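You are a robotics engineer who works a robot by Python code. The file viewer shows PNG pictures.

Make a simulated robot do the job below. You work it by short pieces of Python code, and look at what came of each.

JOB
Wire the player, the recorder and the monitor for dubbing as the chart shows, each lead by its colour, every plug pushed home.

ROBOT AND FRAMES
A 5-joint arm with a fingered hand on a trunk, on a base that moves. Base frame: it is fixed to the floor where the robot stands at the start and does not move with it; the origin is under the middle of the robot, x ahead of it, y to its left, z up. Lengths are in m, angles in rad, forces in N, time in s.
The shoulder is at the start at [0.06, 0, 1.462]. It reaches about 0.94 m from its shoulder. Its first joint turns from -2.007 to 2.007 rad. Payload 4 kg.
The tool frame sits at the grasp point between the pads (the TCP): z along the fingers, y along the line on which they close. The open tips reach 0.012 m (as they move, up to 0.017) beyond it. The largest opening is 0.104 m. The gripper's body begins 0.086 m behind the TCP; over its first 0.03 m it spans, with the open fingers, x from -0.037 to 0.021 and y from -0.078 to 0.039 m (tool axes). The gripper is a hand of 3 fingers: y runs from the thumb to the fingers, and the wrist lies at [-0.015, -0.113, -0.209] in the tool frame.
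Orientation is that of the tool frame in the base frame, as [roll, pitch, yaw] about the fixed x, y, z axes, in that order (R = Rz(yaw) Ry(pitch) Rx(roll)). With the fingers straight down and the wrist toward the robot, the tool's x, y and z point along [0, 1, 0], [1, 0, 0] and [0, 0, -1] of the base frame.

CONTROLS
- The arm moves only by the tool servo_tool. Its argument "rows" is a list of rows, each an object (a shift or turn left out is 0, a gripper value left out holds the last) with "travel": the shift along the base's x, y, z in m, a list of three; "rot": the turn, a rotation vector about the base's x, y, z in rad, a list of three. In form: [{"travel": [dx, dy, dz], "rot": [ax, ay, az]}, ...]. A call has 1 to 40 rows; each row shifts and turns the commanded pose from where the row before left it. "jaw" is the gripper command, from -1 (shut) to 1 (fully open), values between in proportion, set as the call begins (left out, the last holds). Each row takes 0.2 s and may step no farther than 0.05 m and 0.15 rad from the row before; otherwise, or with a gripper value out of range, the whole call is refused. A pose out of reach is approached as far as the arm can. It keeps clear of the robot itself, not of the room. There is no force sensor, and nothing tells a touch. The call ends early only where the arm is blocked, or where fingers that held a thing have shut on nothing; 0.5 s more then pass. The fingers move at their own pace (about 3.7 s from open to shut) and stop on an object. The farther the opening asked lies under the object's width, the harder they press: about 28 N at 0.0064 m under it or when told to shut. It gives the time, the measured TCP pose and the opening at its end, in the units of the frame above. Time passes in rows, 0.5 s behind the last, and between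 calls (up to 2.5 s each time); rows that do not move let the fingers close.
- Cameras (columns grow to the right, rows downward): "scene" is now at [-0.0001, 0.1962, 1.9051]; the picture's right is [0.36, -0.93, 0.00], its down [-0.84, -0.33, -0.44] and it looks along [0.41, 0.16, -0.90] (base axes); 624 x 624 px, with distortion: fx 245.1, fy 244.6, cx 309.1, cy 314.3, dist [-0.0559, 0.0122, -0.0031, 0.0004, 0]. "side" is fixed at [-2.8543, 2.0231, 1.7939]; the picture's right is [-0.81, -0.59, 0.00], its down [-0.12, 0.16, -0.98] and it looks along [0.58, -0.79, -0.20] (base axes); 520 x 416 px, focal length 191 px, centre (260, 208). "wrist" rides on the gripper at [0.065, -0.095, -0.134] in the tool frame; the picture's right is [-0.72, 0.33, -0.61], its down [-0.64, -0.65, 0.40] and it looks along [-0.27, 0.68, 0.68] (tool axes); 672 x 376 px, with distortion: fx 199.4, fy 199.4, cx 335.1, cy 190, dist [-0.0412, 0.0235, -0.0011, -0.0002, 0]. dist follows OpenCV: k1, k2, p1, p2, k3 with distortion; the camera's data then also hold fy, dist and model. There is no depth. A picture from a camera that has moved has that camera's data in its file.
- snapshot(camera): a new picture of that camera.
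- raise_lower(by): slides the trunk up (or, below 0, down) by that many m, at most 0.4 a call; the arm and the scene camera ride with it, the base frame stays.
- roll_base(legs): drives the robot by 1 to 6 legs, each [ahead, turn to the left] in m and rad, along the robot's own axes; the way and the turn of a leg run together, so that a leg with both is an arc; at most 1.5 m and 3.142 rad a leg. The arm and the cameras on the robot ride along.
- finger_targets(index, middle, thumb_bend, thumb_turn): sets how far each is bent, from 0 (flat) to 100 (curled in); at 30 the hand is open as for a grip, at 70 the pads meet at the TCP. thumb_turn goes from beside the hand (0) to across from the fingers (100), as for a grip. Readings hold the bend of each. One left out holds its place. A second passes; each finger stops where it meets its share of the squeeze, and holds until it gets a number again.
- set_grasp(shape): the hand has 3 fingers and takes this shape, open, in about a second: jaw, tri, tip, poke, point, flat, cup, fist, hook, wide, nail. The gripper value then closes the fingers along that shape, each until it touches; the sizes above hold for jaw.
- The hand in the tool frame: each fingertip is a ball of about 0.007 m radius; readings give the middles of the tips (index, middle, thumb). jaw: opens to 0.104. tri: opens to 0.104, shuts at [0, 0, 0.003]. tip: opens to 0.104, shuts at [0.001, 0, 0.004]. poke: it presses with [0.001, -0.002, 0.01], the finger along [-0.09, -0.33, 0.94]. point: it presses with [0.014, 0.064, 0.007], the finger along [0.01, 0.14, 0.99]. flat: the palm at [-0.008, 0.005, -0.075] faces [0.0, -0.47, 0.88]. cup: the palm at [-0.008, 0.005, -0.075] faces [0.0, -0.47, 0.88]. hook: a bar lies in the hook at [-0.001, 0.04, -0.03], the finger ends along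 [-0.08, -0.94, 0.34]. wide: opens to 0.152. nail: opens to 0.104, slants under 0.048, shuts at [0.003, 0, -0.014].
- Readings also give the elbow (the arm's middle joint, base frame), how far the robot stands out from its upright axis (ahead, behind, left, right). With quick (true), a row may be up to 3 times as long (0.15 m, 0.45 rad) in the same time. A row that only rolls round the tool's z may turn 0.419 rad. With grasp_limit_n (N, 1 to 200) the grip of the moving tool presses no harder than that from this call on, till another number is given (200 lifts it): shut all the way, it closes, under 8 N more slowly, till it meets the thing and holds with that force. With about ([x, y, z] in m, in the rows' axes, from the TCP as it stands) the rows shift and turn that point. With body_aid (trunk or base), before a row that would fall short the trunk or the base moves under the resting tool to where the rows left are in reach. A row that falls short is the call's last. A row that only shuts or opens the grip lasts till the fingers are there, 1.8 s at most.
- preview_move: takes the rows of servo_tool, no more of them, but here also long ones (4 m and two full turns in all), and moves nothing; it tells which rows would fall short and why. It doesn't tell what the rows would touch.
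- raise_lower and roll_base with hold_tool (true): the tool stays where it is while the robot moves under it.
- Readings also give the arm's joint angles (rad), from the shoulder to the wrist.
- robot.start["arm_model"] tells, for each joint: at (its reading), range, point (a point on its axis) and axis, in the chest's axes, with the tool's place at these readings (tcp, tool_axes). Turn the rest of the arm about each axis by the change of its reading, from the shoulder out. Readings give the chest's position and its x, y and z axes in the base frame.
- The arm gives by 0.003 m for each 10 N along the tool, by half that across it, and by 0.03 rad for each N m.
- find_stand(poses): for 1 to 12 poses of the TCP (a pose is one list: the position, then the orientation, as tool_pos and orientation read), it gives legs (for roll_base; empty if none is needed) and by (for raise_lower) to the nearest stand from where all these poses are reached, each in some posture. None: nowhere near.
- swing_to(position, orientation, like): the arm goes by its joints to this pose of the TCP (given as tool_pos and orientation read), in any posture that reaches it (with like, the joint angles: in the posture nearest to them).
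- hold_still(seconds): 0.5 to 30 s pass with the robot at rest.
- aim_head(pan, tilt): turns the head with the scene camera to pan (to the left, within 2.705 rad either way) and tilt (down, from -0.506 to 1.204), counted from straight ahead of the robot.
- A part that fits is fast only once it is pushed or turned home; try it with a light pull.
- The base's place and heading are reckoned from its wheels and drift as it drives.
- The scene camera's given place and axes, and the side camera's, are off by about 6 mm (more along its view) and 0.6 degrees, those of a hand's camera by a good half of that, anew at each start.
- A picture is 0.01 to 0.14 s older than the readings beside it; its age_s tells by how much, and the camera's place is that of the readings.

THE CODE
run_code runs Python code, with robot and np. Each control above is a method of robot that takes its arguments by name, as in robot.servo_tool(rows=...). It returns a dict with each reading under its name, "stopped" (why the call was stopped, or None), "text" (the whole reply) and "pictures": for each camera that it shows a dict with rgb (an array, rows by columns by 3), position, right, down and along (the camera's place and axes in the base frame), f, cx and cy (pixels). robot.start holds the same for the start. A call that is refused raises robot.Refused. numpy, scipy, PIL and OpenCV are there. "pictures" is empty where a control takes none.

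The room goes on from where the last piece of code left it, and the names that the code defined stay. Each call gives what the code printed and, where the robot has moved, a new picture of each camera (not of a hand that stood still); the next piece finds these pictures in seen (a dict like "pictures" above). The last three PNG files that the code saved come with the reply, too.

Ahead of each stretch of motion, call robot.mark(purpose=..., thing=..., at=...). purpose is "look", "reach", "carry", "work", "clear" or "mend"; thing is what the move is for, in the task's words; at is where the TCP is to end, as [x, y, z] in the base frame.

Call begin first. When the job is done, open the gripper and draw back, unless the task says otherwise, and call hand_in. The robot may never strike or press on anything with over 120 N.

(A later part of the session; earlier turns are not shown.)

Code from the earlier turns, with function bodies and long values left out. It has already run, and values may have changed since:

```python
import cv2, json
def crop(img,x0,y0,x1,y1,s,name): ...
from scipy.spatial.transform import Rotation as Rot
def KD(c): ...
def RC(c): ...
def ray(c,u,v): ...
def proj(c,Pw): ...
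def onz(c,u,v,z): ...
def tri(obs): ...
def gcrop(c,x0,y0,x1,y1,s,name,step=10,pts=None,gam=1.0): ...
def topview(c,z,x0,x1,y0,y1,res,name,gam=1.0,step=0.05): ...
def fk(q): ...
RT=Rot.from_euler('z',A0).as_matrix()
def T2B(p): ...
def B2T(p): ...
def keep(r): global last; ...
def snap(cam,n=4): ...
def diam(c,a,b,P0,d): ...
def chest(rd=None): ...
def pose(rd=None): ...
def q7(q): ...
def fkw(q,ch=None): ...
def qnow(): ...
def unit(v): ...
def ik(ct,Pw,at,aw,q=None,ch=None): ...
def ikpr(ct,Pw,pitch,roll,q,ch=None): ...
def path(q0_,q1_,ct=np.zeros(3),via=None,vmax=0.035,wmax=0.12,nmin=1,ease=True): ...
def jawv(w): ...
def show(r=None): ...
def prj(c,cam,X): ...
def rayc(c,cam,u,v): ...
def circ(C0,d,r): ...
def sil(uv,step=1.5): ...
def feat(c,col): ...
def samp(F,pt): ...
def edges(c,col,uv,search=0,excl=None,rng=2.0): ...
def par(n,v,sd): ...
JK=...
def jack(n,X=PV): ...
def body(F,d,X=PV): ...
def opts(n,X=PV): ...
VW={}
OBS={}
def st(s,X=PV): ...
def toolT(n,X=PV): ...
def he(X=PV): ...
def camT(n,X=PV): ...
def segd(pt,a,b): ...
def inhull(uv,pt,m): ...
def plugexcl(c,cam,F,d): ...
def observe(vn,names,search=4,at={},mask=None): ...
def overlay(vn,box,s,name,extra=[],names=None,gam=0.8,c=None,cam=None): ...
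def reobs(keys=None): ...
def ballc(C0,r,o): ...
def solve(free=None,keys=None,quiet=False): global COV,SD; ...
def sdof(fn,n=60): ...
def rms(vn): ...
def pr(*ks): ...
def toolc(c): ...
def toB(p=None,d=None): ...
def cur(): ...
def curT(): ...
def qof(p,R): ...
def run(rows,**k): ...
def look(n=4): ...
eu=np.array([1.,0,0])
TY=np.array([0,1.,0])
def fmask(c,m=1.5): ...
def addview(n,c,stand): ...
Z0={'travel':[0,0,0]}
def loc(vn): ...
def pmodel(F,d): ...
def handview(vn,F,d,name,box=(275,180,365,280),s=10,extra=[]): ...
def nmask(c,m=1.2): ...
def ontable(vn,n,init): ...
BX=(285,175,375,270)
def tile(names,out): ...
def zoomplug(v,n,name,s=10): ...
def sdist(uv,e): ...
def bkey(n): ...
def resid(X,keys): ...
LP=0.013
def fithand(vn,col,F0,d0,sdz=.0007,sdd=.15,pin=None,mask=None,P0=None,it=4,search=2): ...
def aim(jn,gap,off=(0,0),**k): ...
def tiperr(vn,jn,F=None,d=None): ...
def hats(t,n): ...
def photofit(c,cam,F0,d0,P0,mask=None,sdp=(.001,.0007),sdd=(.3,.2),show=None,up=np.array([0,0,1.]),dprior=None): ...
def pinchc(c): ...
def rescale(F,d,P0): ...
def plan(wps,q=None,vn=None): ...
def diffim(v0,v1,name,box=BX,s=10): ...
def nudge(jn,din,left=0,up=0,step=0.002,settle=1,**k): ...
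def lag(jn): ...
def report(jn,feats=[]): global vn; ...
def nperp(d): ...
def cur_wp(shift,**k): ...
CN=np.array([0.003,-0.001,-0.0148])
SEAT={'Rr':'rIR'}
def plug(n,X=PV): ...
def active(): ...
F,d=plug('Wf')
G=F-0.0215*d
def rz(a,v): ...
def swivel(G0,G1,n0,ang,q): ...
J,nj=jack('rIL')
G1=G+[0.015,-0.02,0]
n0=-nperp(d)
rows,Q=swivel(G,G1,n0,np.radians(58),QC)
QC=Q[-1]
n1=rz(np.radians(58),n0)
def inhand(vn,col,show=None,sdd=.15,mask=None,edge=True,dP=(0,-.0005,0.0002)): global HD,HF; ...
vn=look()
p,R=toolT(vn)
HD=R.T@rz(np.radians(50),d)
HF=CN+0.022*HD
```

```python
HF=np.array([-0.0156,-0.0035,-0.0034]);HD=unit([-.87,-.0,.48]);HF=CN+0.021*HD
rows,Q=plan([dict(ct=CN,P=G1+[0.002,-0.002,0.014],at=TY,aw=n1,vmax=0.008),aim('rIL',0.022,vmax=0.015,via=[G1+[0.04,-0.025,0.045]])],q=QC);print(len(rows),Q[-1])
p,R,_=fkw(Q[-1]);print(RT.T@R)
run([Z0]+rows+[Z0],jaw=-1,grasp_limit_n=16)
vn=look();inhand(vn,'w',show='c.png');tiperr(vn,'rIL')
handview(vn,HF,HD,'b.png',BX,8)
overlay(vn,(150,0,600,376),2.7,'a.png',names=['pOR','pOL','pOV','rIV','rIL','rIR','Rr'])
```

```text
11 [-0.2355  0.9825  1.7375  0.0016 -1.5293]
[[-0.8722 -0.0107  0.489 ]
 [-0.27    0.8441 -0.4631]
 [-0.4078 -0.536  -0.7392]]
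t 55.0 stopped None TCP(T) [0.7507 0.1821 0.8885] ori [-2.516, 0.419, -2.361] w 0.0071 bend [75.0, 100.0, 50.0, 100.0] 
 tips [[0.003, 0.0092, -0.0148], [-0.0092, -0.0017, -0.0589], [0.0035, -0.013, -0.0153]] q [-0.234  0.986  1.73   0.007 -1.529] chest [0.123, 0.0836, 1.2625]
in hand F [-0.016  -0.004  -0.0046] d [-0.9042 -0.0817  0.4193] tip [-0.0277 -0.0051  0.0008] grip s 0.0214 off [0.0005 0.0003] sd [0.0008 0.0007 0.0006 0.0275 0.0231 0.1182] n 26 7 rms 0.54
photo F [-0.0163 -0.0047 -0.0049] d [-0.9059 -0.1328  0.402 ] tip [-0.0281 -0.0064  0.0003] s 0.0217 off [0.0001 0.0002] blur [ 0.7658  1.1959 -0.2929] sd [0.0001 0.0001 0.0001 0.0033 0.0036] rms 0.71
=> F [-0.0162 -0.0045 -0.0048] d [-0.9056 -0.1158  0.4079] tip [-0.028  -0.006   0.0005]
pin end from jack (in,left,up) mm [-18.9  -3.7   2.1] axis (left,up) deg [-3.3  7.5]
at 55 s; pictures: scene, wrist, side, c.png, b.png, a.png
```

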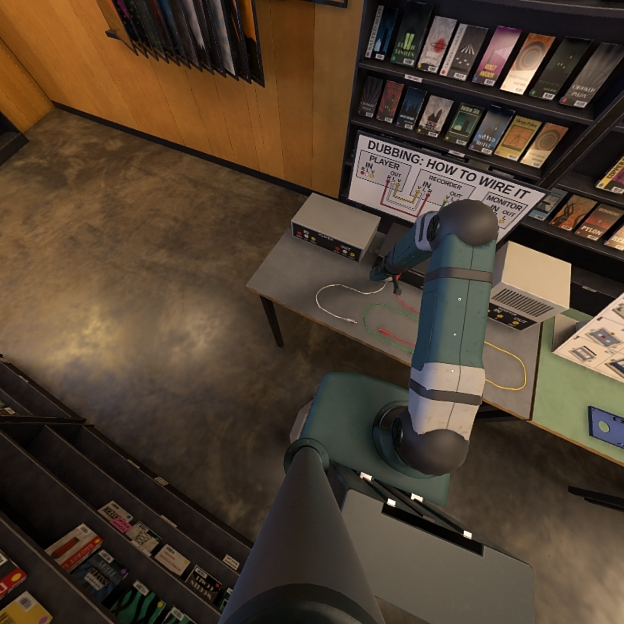

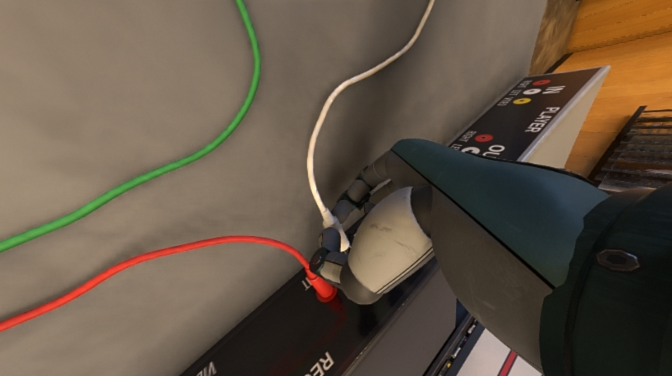

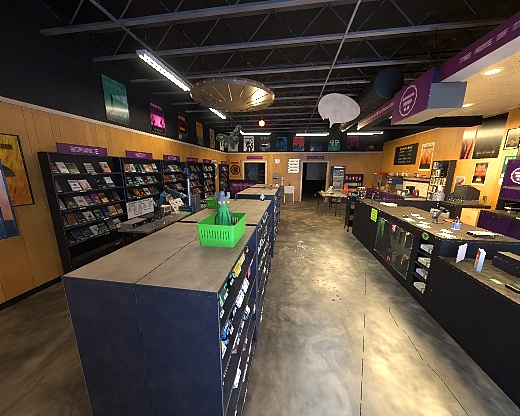

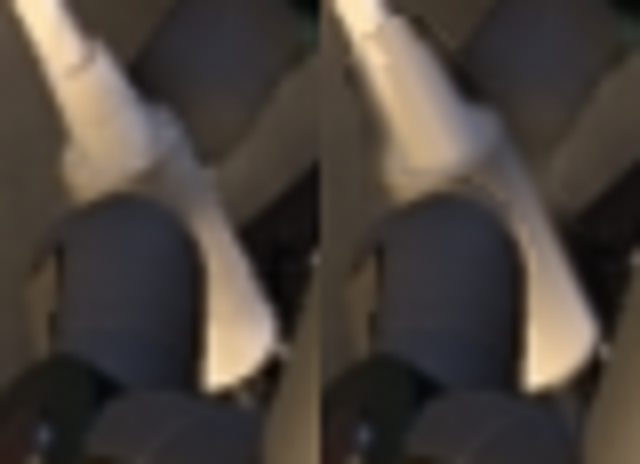

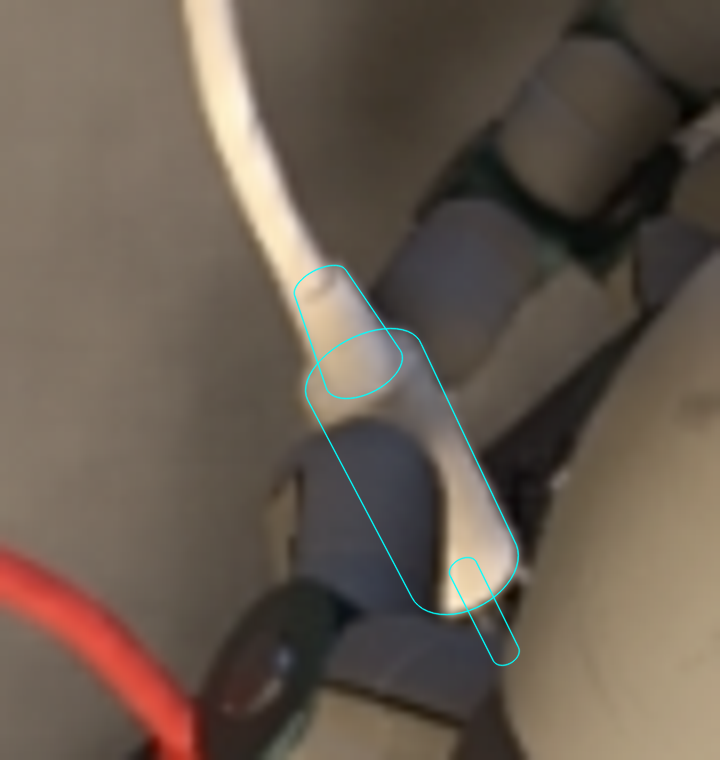

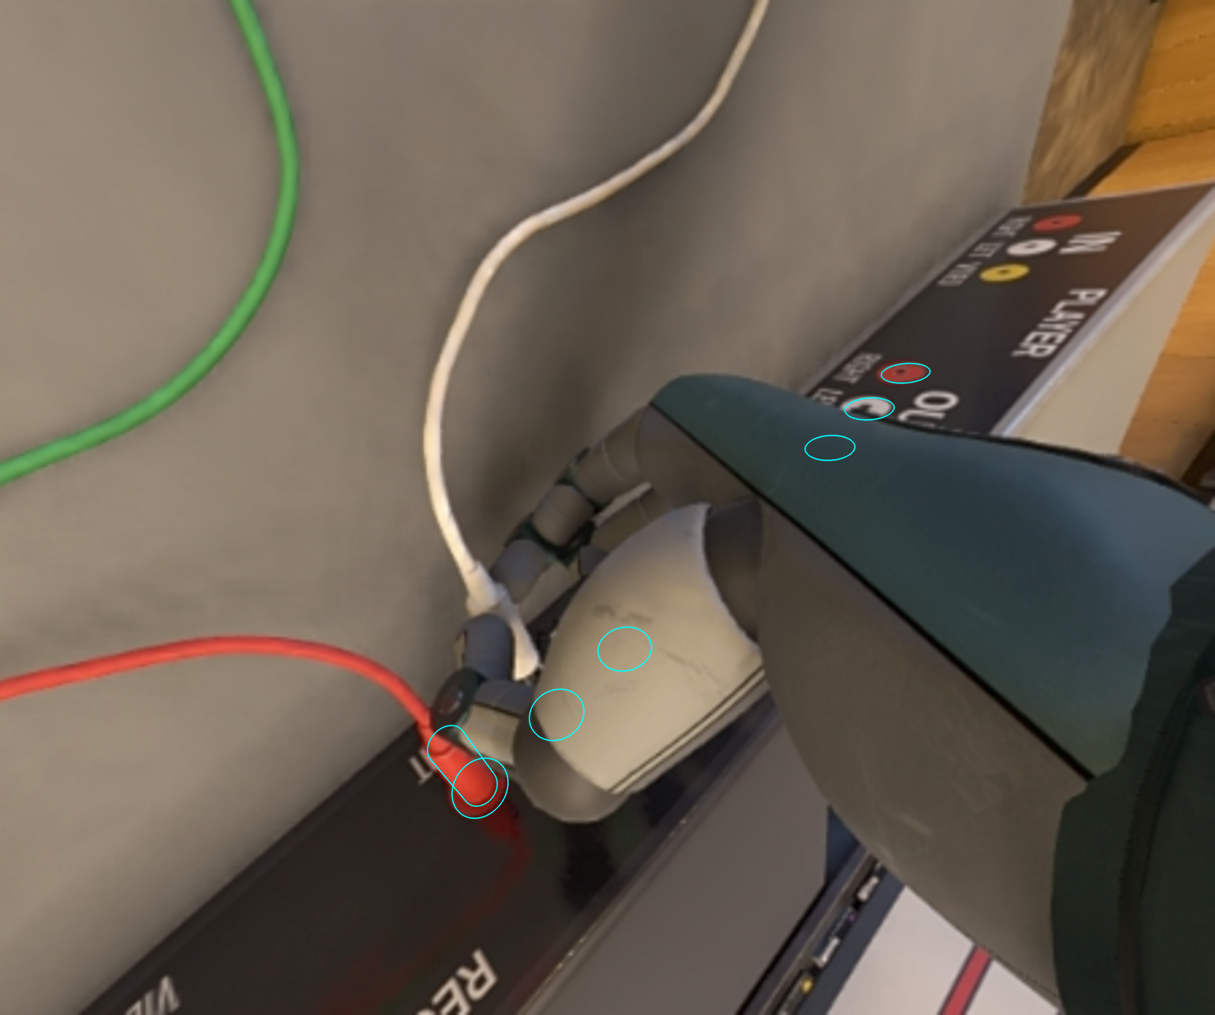

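```python
HAND=np.array([[391,149],[402,139],[425,139],[470,152],[545,163],[600,187],[672,180],[672,376],[540,376],[430,250],[385,185]],float)
def hmask(c):
    m=nmask(c,2);ft=np.array(c['rd']['fingertips']);o=he()[0]
    T=np.array([[308,264],[320,247],[350,255],[350,300],[335,288]],float)
    A=prj(c,he(),np.vstack([ballc(ft[0],.007,o),ballc(np.array([.008,.04,-.045]),.01,o),ballc(np.array([.012,.03,-.07]),.01,o)]))
    return lambda p:m(p)|inhull(T,p,2)|inhull(A,p,1)|np.array([cv2.pointPolygonTest(HAND.astype('float32'),(float(a),float(b)),True)>-2 for a,b in p])
def obsj(vn,names,search=3):
    c=VW[vn];cam=camT(vn);hm=hmask(c);inv={v:k for k,v in SEAT.items()}
    for n in names:
        uv=prj(c,cam,opts(n));pm=[prj(c,cam,M) for k in SEAT for M in pmodel(*plug(k))[::2]]
        ex=lambda p:hm(p)|np.any([inhull(m,p,2) for m in pm],0)
        try: e,nn,sh=edges(c,{'r':'R','y':'R','w':'w'}[JK[n]],uv,search,ex);OBS[vn,n]=(e,nn)
        except Exception as x: print(n,'hidden')
obsj(vn,['pOR','pIV','pIL','pIR','rIR'],2);loc(vn)
HD=unit([-0.90,-0.075,0.428]);HF=np.array([-0.0159,-0.0039,-0.0045]);tiperr(vn,'rIL')
overlay(vn,(290,260,370,330),10,'a.png')
rows,Q=plan([aim('rIL',0.003,vmax=0.008)],vn=vn)
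run(rows+[Z0])
v0=vn;vn=look();obsj(vn,['pOR','pIV','pIL','pIR','rIR'],2);loc(vn);tiperr(vn,'rIL');tiperr(vn,'rIL',*fithand(vn,'w',HF,HD))
print('head',B2T(VW[vn]['S']['position']));lag('rIL')
def jv(vn,jn):
    p,R=toolT(vn);J,n=jack(jn);return [(circ(J,n,r)-p)@R for r in (.0096,.0025)]
handview(vn,HF,HD,'b.png',(285,185,385,295),8,extra=jv(vn,'rIL'))
overlay(vn,(150,0,600,376),2.7,'c.png')
```

```text
pOR:0.12(27) pIV:0.10(26) pIL:0.13(25) pIR:0.11(26) rIR:0.09(20)
corr [ 0.0001  0.0003  0.001   0.002  -0.0004  0.0012]
pin end from jack (in,left,up) mm [-18.8  -2.8   1.9] axis (left,up) deg [-1.9  5.3]
t 55.7 stopped None TCP(T) [0.7649 0.1845 0.8906] ori [-2.498, 0.315, -2.326] w 0.0071 bend [75.0, 100.0, 50.0, 100.0] 
 tips [[0.003, 0.0092, -0.0148], [-0.0092, -0.0017, -0.0589], [0.0035, -0.013, -0.0153]] q [-0.23   1.026  1.587  0.213 -1.566] chest [0.123, 0.0836, 1.2625]
pOR:0.13(29) pIV:0.12(29) pIL:0.16(29) pIR:0.13(30) rIR:0.09(23)
corr [ 0.001  -0.0012  0.0005  0.0017 -0.0004  0.0005]
pin end from jack (in,left,up) mm [-3.8  0.1  0.7] axis (left,up) deg [ 0.1 -0. ]
in hand F [-0.0162 -0.0037 -0.0041] d [-0.896  -0.0501  0.4413] tip [-0.0279 -0.0043  0.0016] grip s 0.0221 off [0.0014 0.0005] sd [0.001  0.0009 0.0008 0.0284 0.0256 0.1339] n 26 6 rms 0.43
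pin end from jack (in,left,up) mm [-3.3  0.4  0.1] axis (left,up) deg [ 0.8 -1.5]
head [0.126  0.2116 1.7052]
aim minus measured (in,left,up) mm [ 1.1 -2.1 -0.9]
at 56 s; pictures: scene, wrist, side, a.png, b.png, c.png
```

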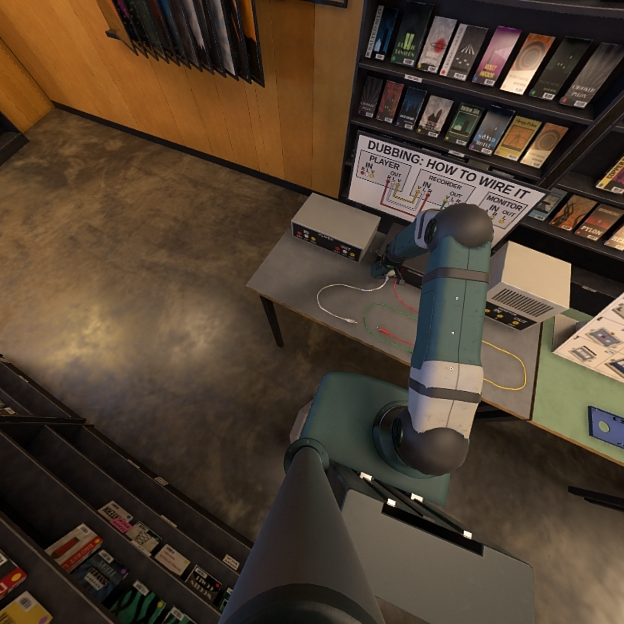

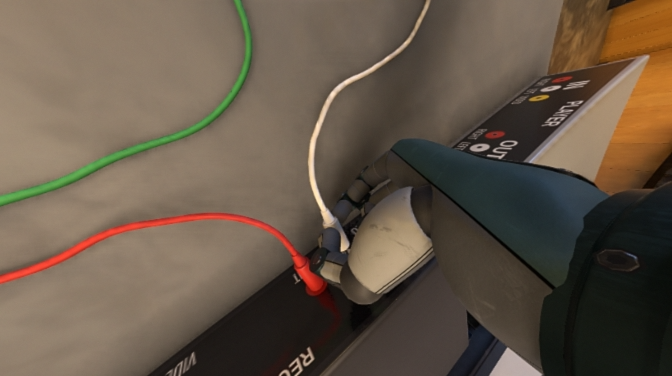

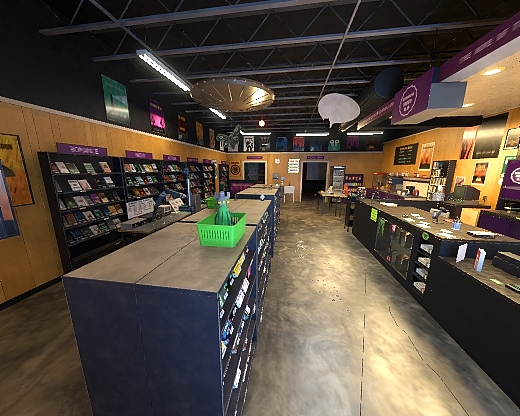

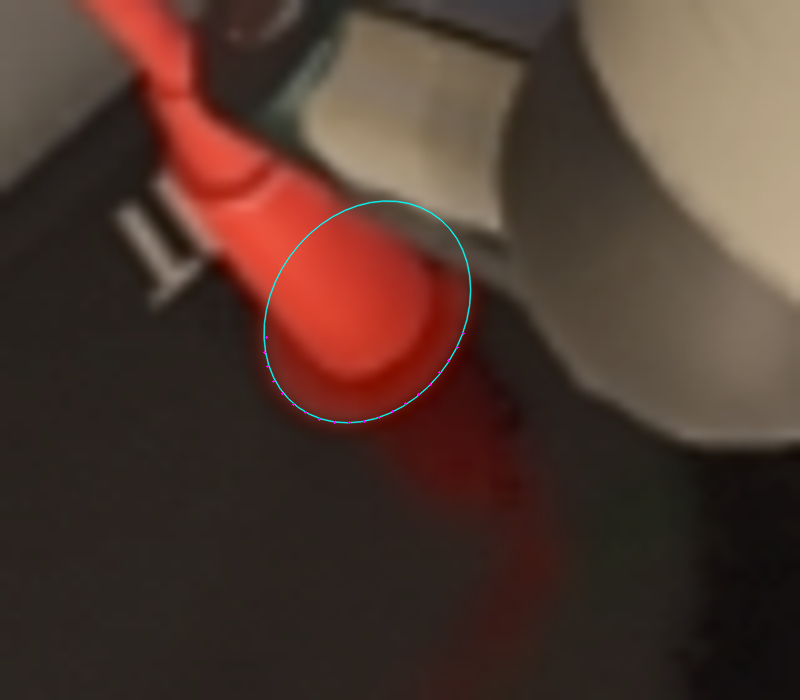

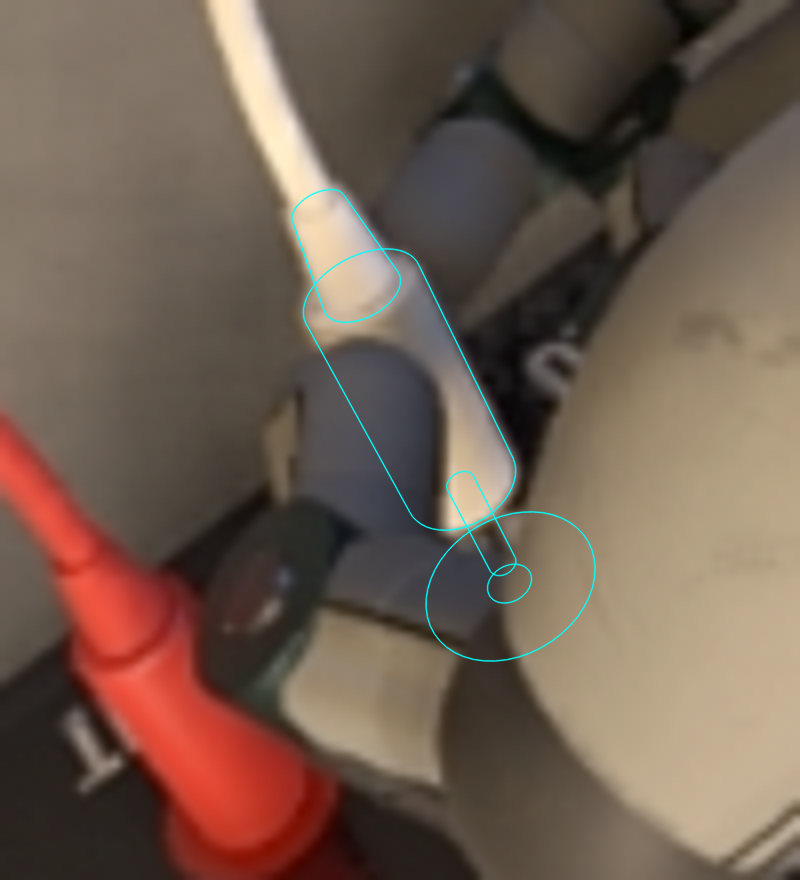

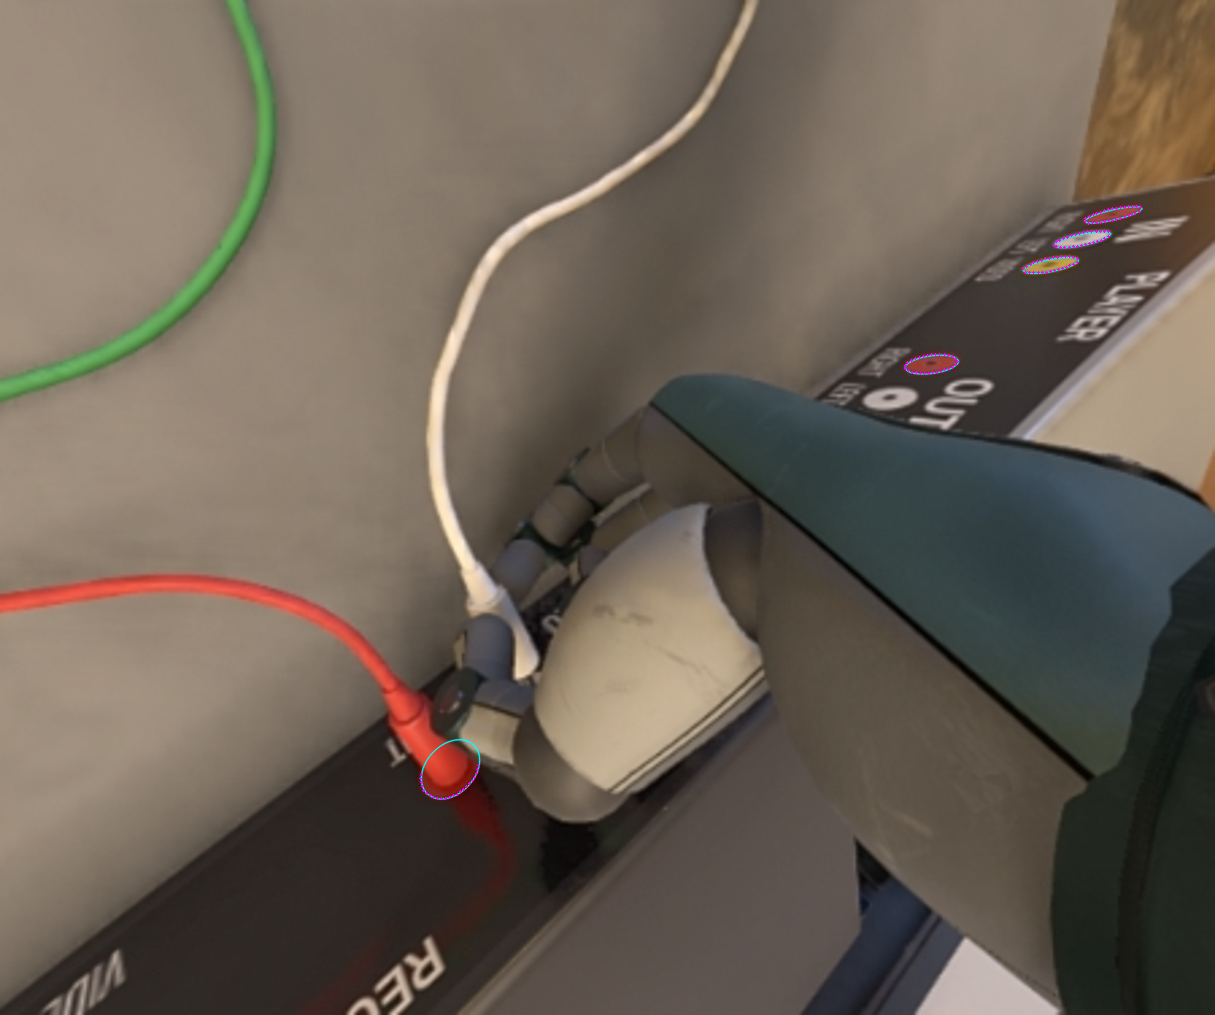

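```python
robot.mark(purpose='work',thing='white plug into recorder IN LEFT',at=toB(J-0.012*nj).tolist())
def report(jn,feats=[],col=None):
    global vn
    vn=look()
    if feats: obsj(vn,[f for f in feats if f in JK],2);observe(vn,[f for f in feats if f not in JK],2);loc(vn)
    tiperr(vn,jn);print('head',B2T(VW[vn]['S']['position']))
    F,d=HF,HD
    if col: F,d=fithand(vn,col,HF,HD,sdd=.05);tiperr(vn,jn,F,d)
    handview(vn,F,d,'b.png',(280,180,390,295),8,extra=jv(vn,jn))
FE=['pOR','pOL','pIV','pIL','rIR']
nudge('rIL',0.0095,0,-0.0003,step=0.003)
report('rIL',FE,'w');lag('rIL')
```

```text
t 57.2 stopped None TCP(T) [0.773  0.1856 0.8882] ori [-2.495, 0.316, -2.323] w 0.0071 bend [75.0, 100.0, 50.0, 100.0] 
 tips [[0.003, 0.0092, -0.0148], [-0.0092, -0.0017, -0.0589], [0.0042, -0.0132, -0.0141]] q [-0.227  1.044  1.55   0.23  -1.569] chest [0.1229, 0.082, 1.2626]
pOR:0.10(30) pOL:0.09(30) pIV:0.14(30) pIL:0.13(30) rIR:0.20(23)
corr [ 0.0016 -0.0007 -0.0001  0.0001 -0.0003 -0.0005]
pin end from jack (in,left,up) mm [ 4.2  0.4 -1.4] axis (left,up) deg [ 0.  -0.2]
head [0.1251 0.2115 1.7052]
in hand F [-0.0152 -0.0044 -0.0055] d [-0.9124 -0.1162  0.3924] tip [-0.0271 -0.0059 -0.0003] grip s 0.0207 off [0.0007 0.0002] sd [0.0007 0.0007 0.0006 0.0284 0.0258 0.1202] n 28 7 rms 0.48
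pin end from jack (in,left,up) mm [3.2 0.1 0.1] axis (left,up) deg [-0.7  3. ]
aim minus measured (in,left,up) mm [ 2.7 -1.8  0.1]
at 57 s; pictures: scene, wrist, side, b.png
```

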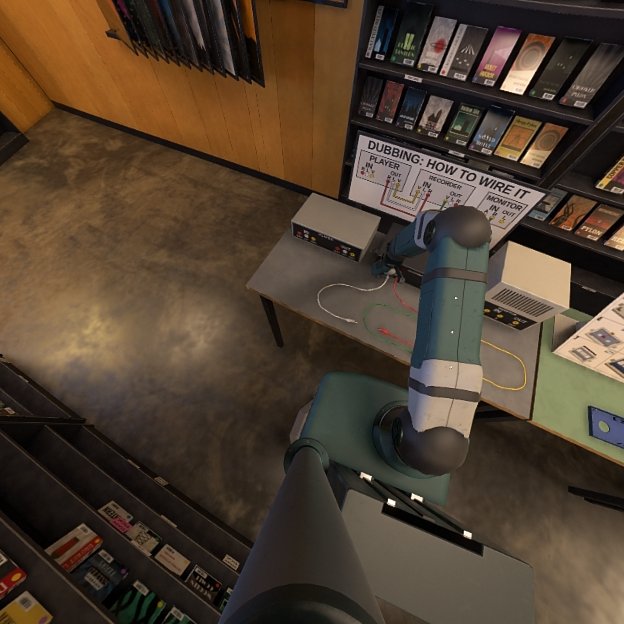

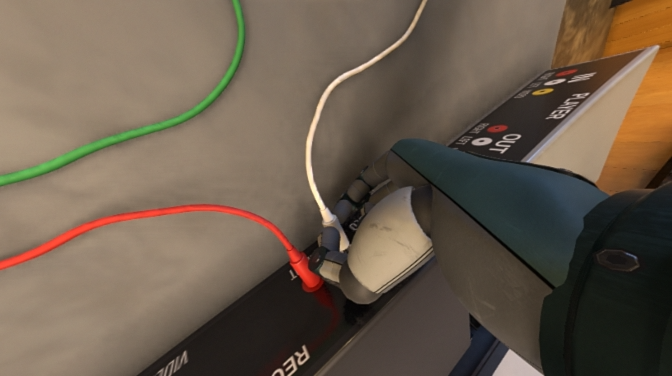

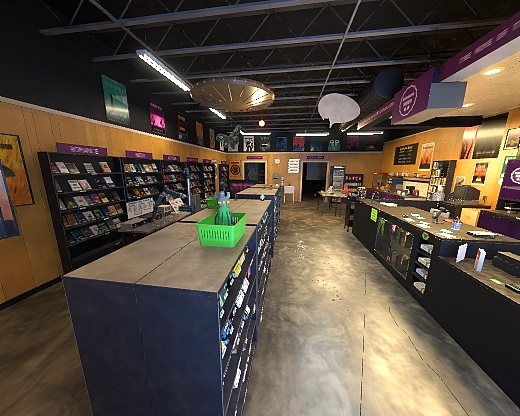

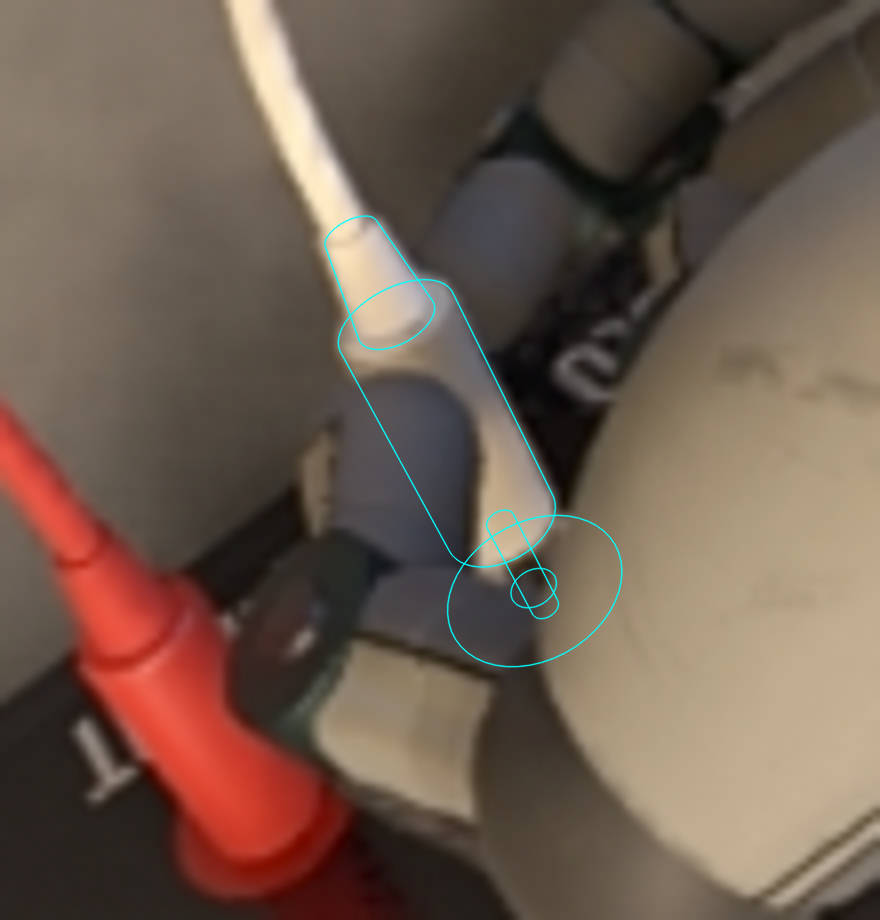

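```python
nudge('rIL',0.007,0,0.001,step=0.0025)
report('rIL',FE,'w');lag('rIL')
```

```text
t 58.2 stopped None TCP(T) [0.7768 0.1819 0.8882] ori [-2.493, 0.314, -2.321] w 0.0065 bend [75.0, 100.0, 50.0, 100.0] 
 tips [[0.004, 0.009, -0.0137], [-0.0092, -0.0017, -0.0589], [0.0035, -0.012, -0.0152]] q [-0.222  1.054  1.527  0.246 -1.576] chest [0.122, 0.0829, 1.2625]
pOR:0.08(30) pOL:0.11(31) pIV:0.13(31) pIL:0.16(30) rIR:0.08(21)
corr [ 0.0013  0.0004  0.0021  0.0012 -0.0005  0.    ]
pin end from jack (in,left,up) mm [ 9.1 -0.9 -1.5] axis (left,up) deg [ 0.1 -0.1]
head [0.1241 0.2116 1.7051]
in hand F [-0.014  -0.0031 -0.0063] d [-0.9203 -0.0865  0.3816] tip [-0.0259 -0.0042 -0.0014] grip s 0.0193 off [0.0006 0.    ] sd [0.0007 0.0006 0.0006 0.0275 0.0258 0.128 ] n 28 8 rms 0.33
pin end from jack (in,left,up) mm [ 6.5  0.3 -0.6] axis (left,up) deg [1.2 2.6]
aim minus measured (in,left,up) mm [4.2 0.5 3.7]
at 58 s; pictures: scene, wrist, side, b.png
```

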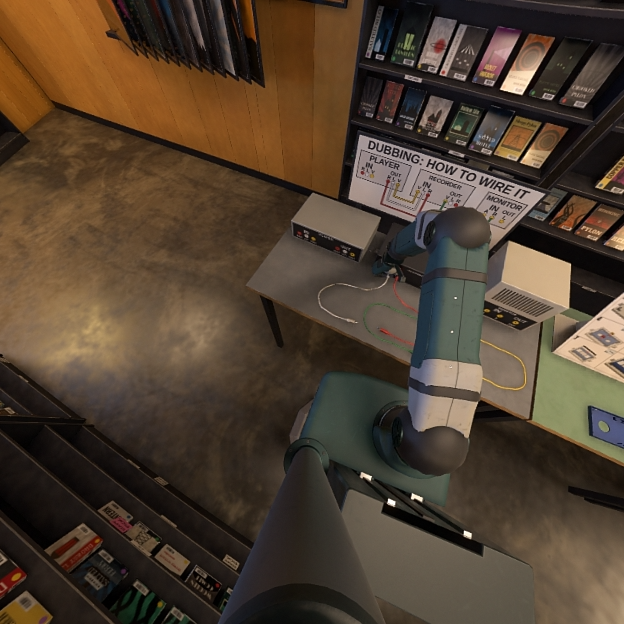

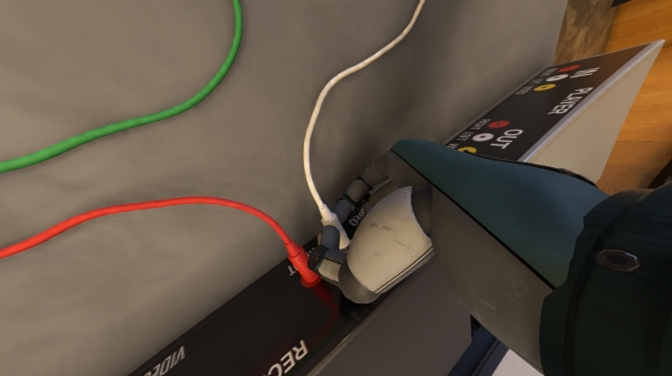

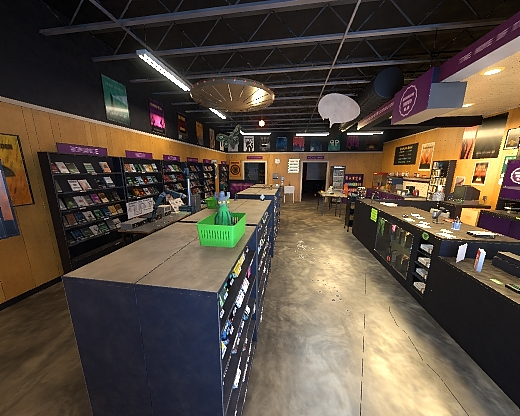

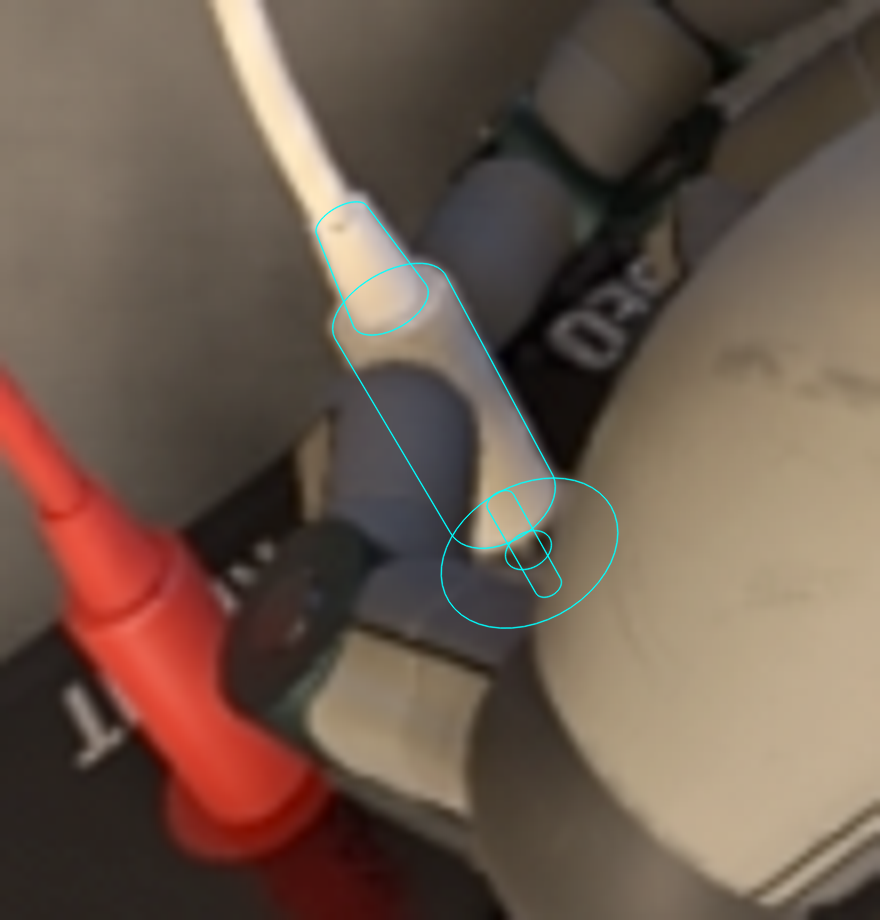

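```python
nudge('rIL',0.0105,0.0003,0.0003,step=0.0025)
report('rIL',FE,'w');lag('rIL')
```

```text
t 59.5 stopped None TCP(T) [0.7861 0.184  0.8897] ori [-2.492, 0.313, -2.323] w 0.0066 bend [75.0, 100.0, 50.0, 100.0] 
 tips [[0.004, 0.009, -0.0137], [-0.0092, -0.0017, -0.0589], [0.0046, -0.0117, -0.0164]] q [-0.218  1.07   1.489  0.272 -1.58 ] chest [0.1218, 0.0825, 1.2625]
pOR:0.12(31) pOL:0.09(31) pIV:0.17(31) pIL:0.14(32) rIR:0.06(20)
corr [ 0.0011 -0.0007  0.0019  0.0003 -0.0004 -0.0007]
pin end from jack (in,left,up) mm [16.8 -1.  -0.9] axis (left,up) deg [ 0.1 -0.2]
head [0.1236 0.2113 1.7052]
in hand F [-0.013  -0.0027 -0.0068] d [-0.9131 -0.0949  0.3965] tip [-0.0248 -0.0039 -0.0016] grip s 0.0189 off [ 0.0001 -0.    ] sd [0.0006 0.0006 0.0005 0.0267 0.0238 0.112 ] n 28 8 rms 0.32
pin end from jack (in,left,up) mm [13.1  0.3 -0.2] axis (left,up) deg [0.3 2.1]
aim minus measured (in,left,up) mm [ 6.6 -0.7  3.3]
at 60 s; pictures: scene, wrist, side, b.png
```

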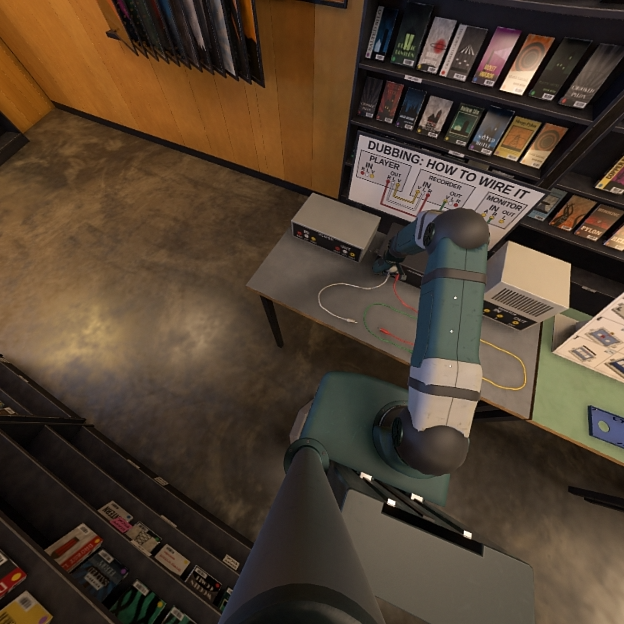

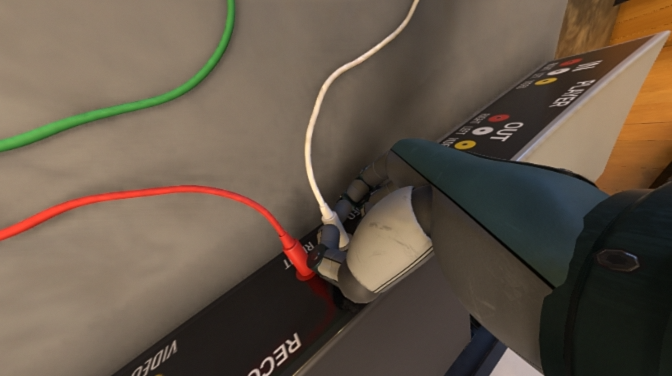

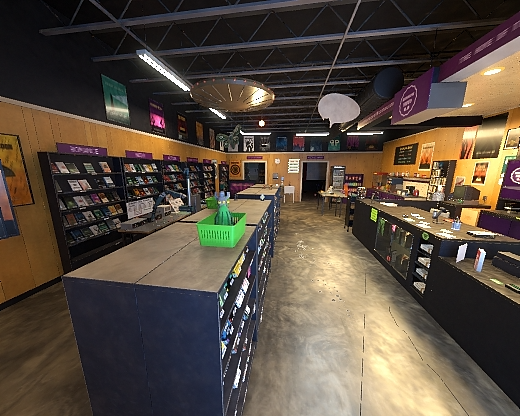

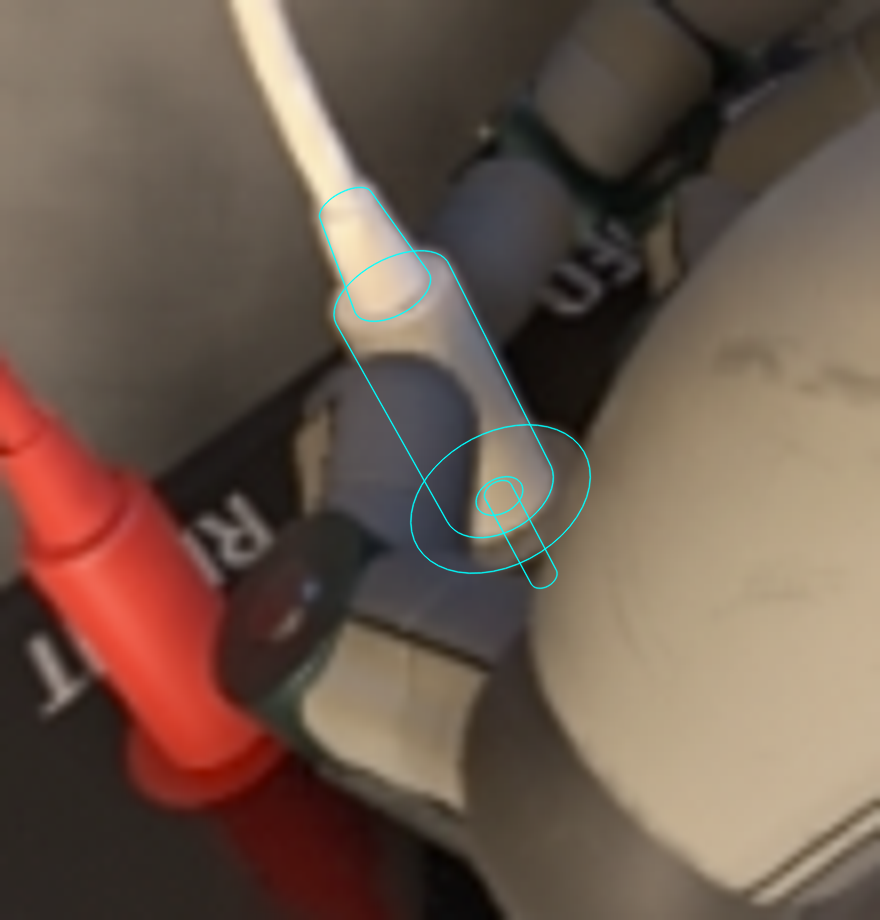

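```python
nudge('rIL',0.0025,step=0.0025)
report('rIL',FE,'w')
nudge('rIL',-0.0125,0,-0.001,step=0.004)
report('rIL',FE,'w');lag('rIL')
```

```text
t 60.0 stopped None TCP(T) [0.7877 0.1829 0.8883] ori [-2.493, 0.313, -2.323] w 0.0076 bend [75.0, 100.0, 50.0, 100.0] 
 tips [[0.005, 0.0092, -0.015], [-0.0092, -0.0017, -0.0589], [0.0046, -0.0117, -0.0164]] q [-0.216  1.073  1.48   0.278 -1.58 ] chest [0.1216, 0.0824, 1.2625]
pOR:0.13(31) pOL:0.08(31) pIV:0.13(31) pIL:0.13(32) rIR:0.07(19)
corr [-0.001  -0.0005  0.0001  0.0013 -0.0006  0.0004]
pin end from jack (in,left,up) mm [18.6 -0.9 -0.8] axis (left,up) deg [ 0.1 -0.2]
head [0.1233 0.2113 1.7052]
in hand F [-0.0112 -0.0028 -0.0078] d [-0.912  -0.0914  0.3999] tip [-0.023  -0.004  -0.0026] grip s 0.0176 off [0.0006 0.0001] sd [0.0007 0.0006 0.0006 0.027  0.0245 0.1156] n 29 8 rms 0.39
pin end from jack (in,left,up) mm [12.8  0.3  0.1] axis (left,up) deg [0.3 1.7]
t 61.2 stopped None TCP(T) [0.7844 0.1832 0.8898] ori [-2.495, 0.318, -2.328] w 0.0065 bend [75.0, 100.0, 50.0, 100.0] 
 tips [[0.0043, 0.0095, -0.0138], [-0.0092, -0.0017, -0.0589], [0.0025, -0.012, -0.0166]] q [-0.22   1.058  1.511  0.253 -1.574] chest [0.1241, 0.0826, 1.2614]
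pOR:0.11(30) pOL:0.09(31) pIV:0.16(31) pIL:0.13(31) rIR:0.06(19)
corr [ 0.0001 -0.0003  0.0005  0.0018 -0.0005  0.001 ]
pin end from jack (in,left,up) mm [16.  -0.8 -0. ] axis (left,up) deg [-0.2  0.1]
head [0.1266 0.2113 1.7052]
in hand F [-0.0134 -0.0028 -0.006 ] d [-0.9026 -0.0692  0.4249] tip [-0.0252 -0.0037 -0.0005] grip s 0.0190 off [0.0009 0.0004] sd [0.0008 0.0007 0.0007 0.0252 0.0221 0.1115] n 29 7 rms 0.41
pin end from jack (in,left,up) mm [13.   0.2 -0.3] axis (left,up) deg [0.2 0.1]
aim minus measured (in,left,up) mm [-3.7 -0.6 -0.2]
at 61 s; pictures: scene, wrist, side, b.png
```

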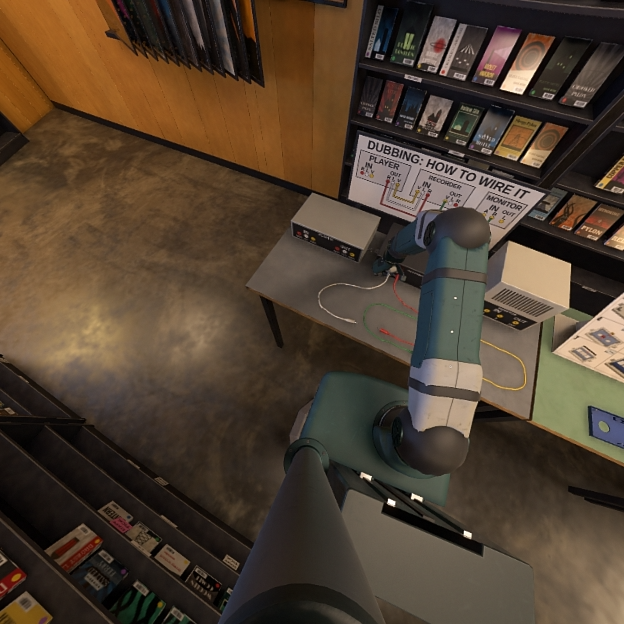

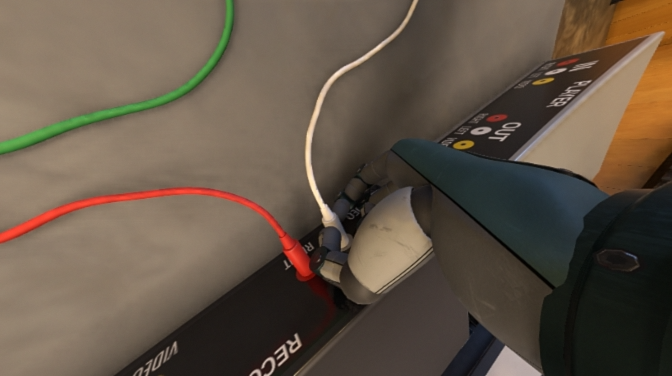

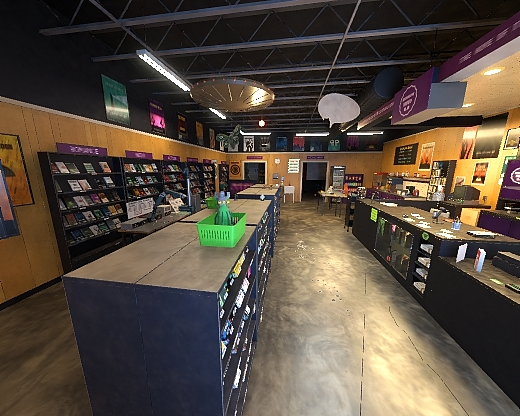

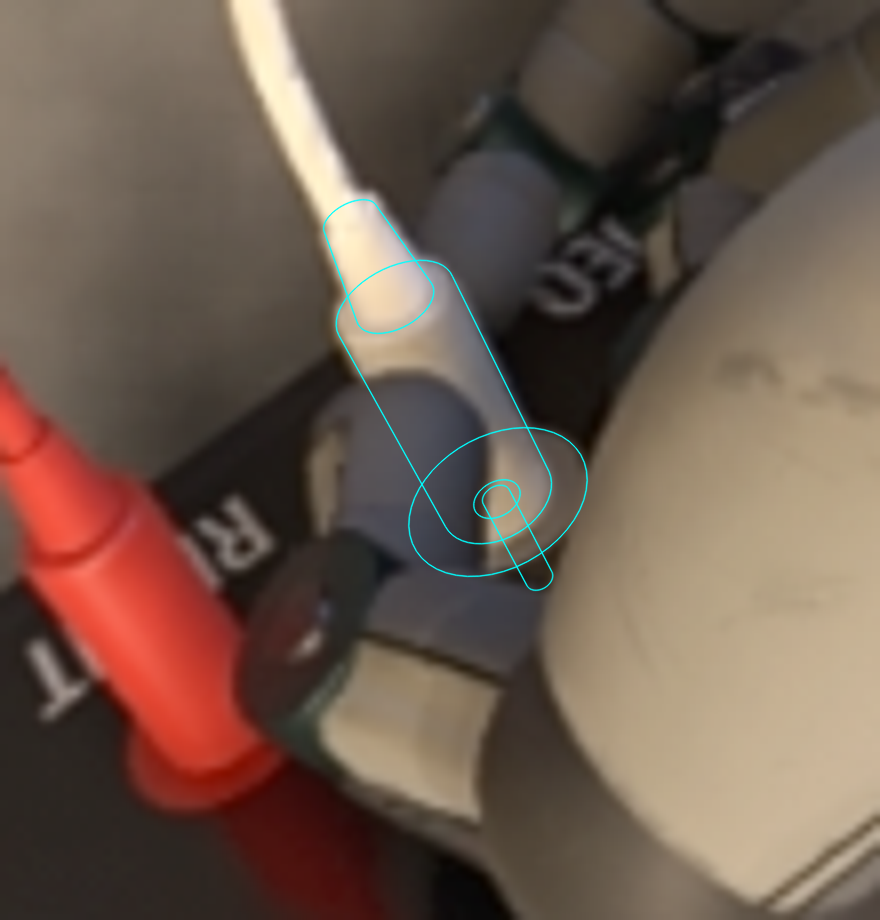

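```python
def release(thing,back=0.012,up=0.028,w=0.022):
    p,R=curT();out=-up*R[:,2]-back*eu
    robot.mark(purpose='clear',thing=thing,at=toB(p+out).tolist())
    rows,Q=plan([cur_wp(out,vmax=0.012)])
    run([Z0]+rows,jaw=jawv(w))
par('Wr',[0,0,0],[.005,.06,.06]);SEAT['Wr']='rIL'
release('white plug in recorder IN LEFT',back=0.008)
F,d=plug('Rn');G=F-0.0215*d
robot.mark(purpose='reach',thing='red lead, second plug',at=toB(G).tolist())
rows,Q=plan([dict(ct=CN,P=G+[0.004,-0.008,0.045],at=TY,aw=nperp(d),via=[G+[0.06,0,0.09]],seed=[0,.8,2.3,-.7,.3],wmax=.14)]);print(len(rows),Q[-1])
run(rows+[Z0])
vn=look()
overlay(vn,(100,0,560,376),2.7,'c.png',names=['pOR','pOL','pOV','rIV','rIL','rIR','Wr','Rr','Rn','Wn','Gf','Gn'])
```

```text
t 63.2 stopped None TCP(T) [0.7607 0.1981 0.9116] ori [-2.507, 0.317, -2.325] w 0.023 bend [72.0, 93.0, 50.0, 100.0] 
 tips [[0.0014, 0.0186, -0.0135], [-0.0087, -0.0033, -0.0467], [0.0021, -0.0187, -0.0157]] q [-0.257  0.977  1.606  0.241 -1.539] chest [0.1228, 0.0828, 1.2619]
18 [-0.0373  0.8505  2.5106 -0.8728  0.1741]
t 67.2 stopped None TCP(T) [0.5573 0.0945 0.899 ] ori [3.136, -0.104, 2.058] w 0.023 bend [72.0, 93.0, 50.0, 100.0] 
 tips [[0.0014, 0.0186, -0.0135], [-0.0087, -0.0033, -0.0467], [0.0021, -0.0187, -0.0157]] q [-0.031  0.852  2.512 -0.88   0.173] chest [0.1229, 0.0827, 1.2619]
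at 67 s; pictures: scene, wrist, side, c.png
```

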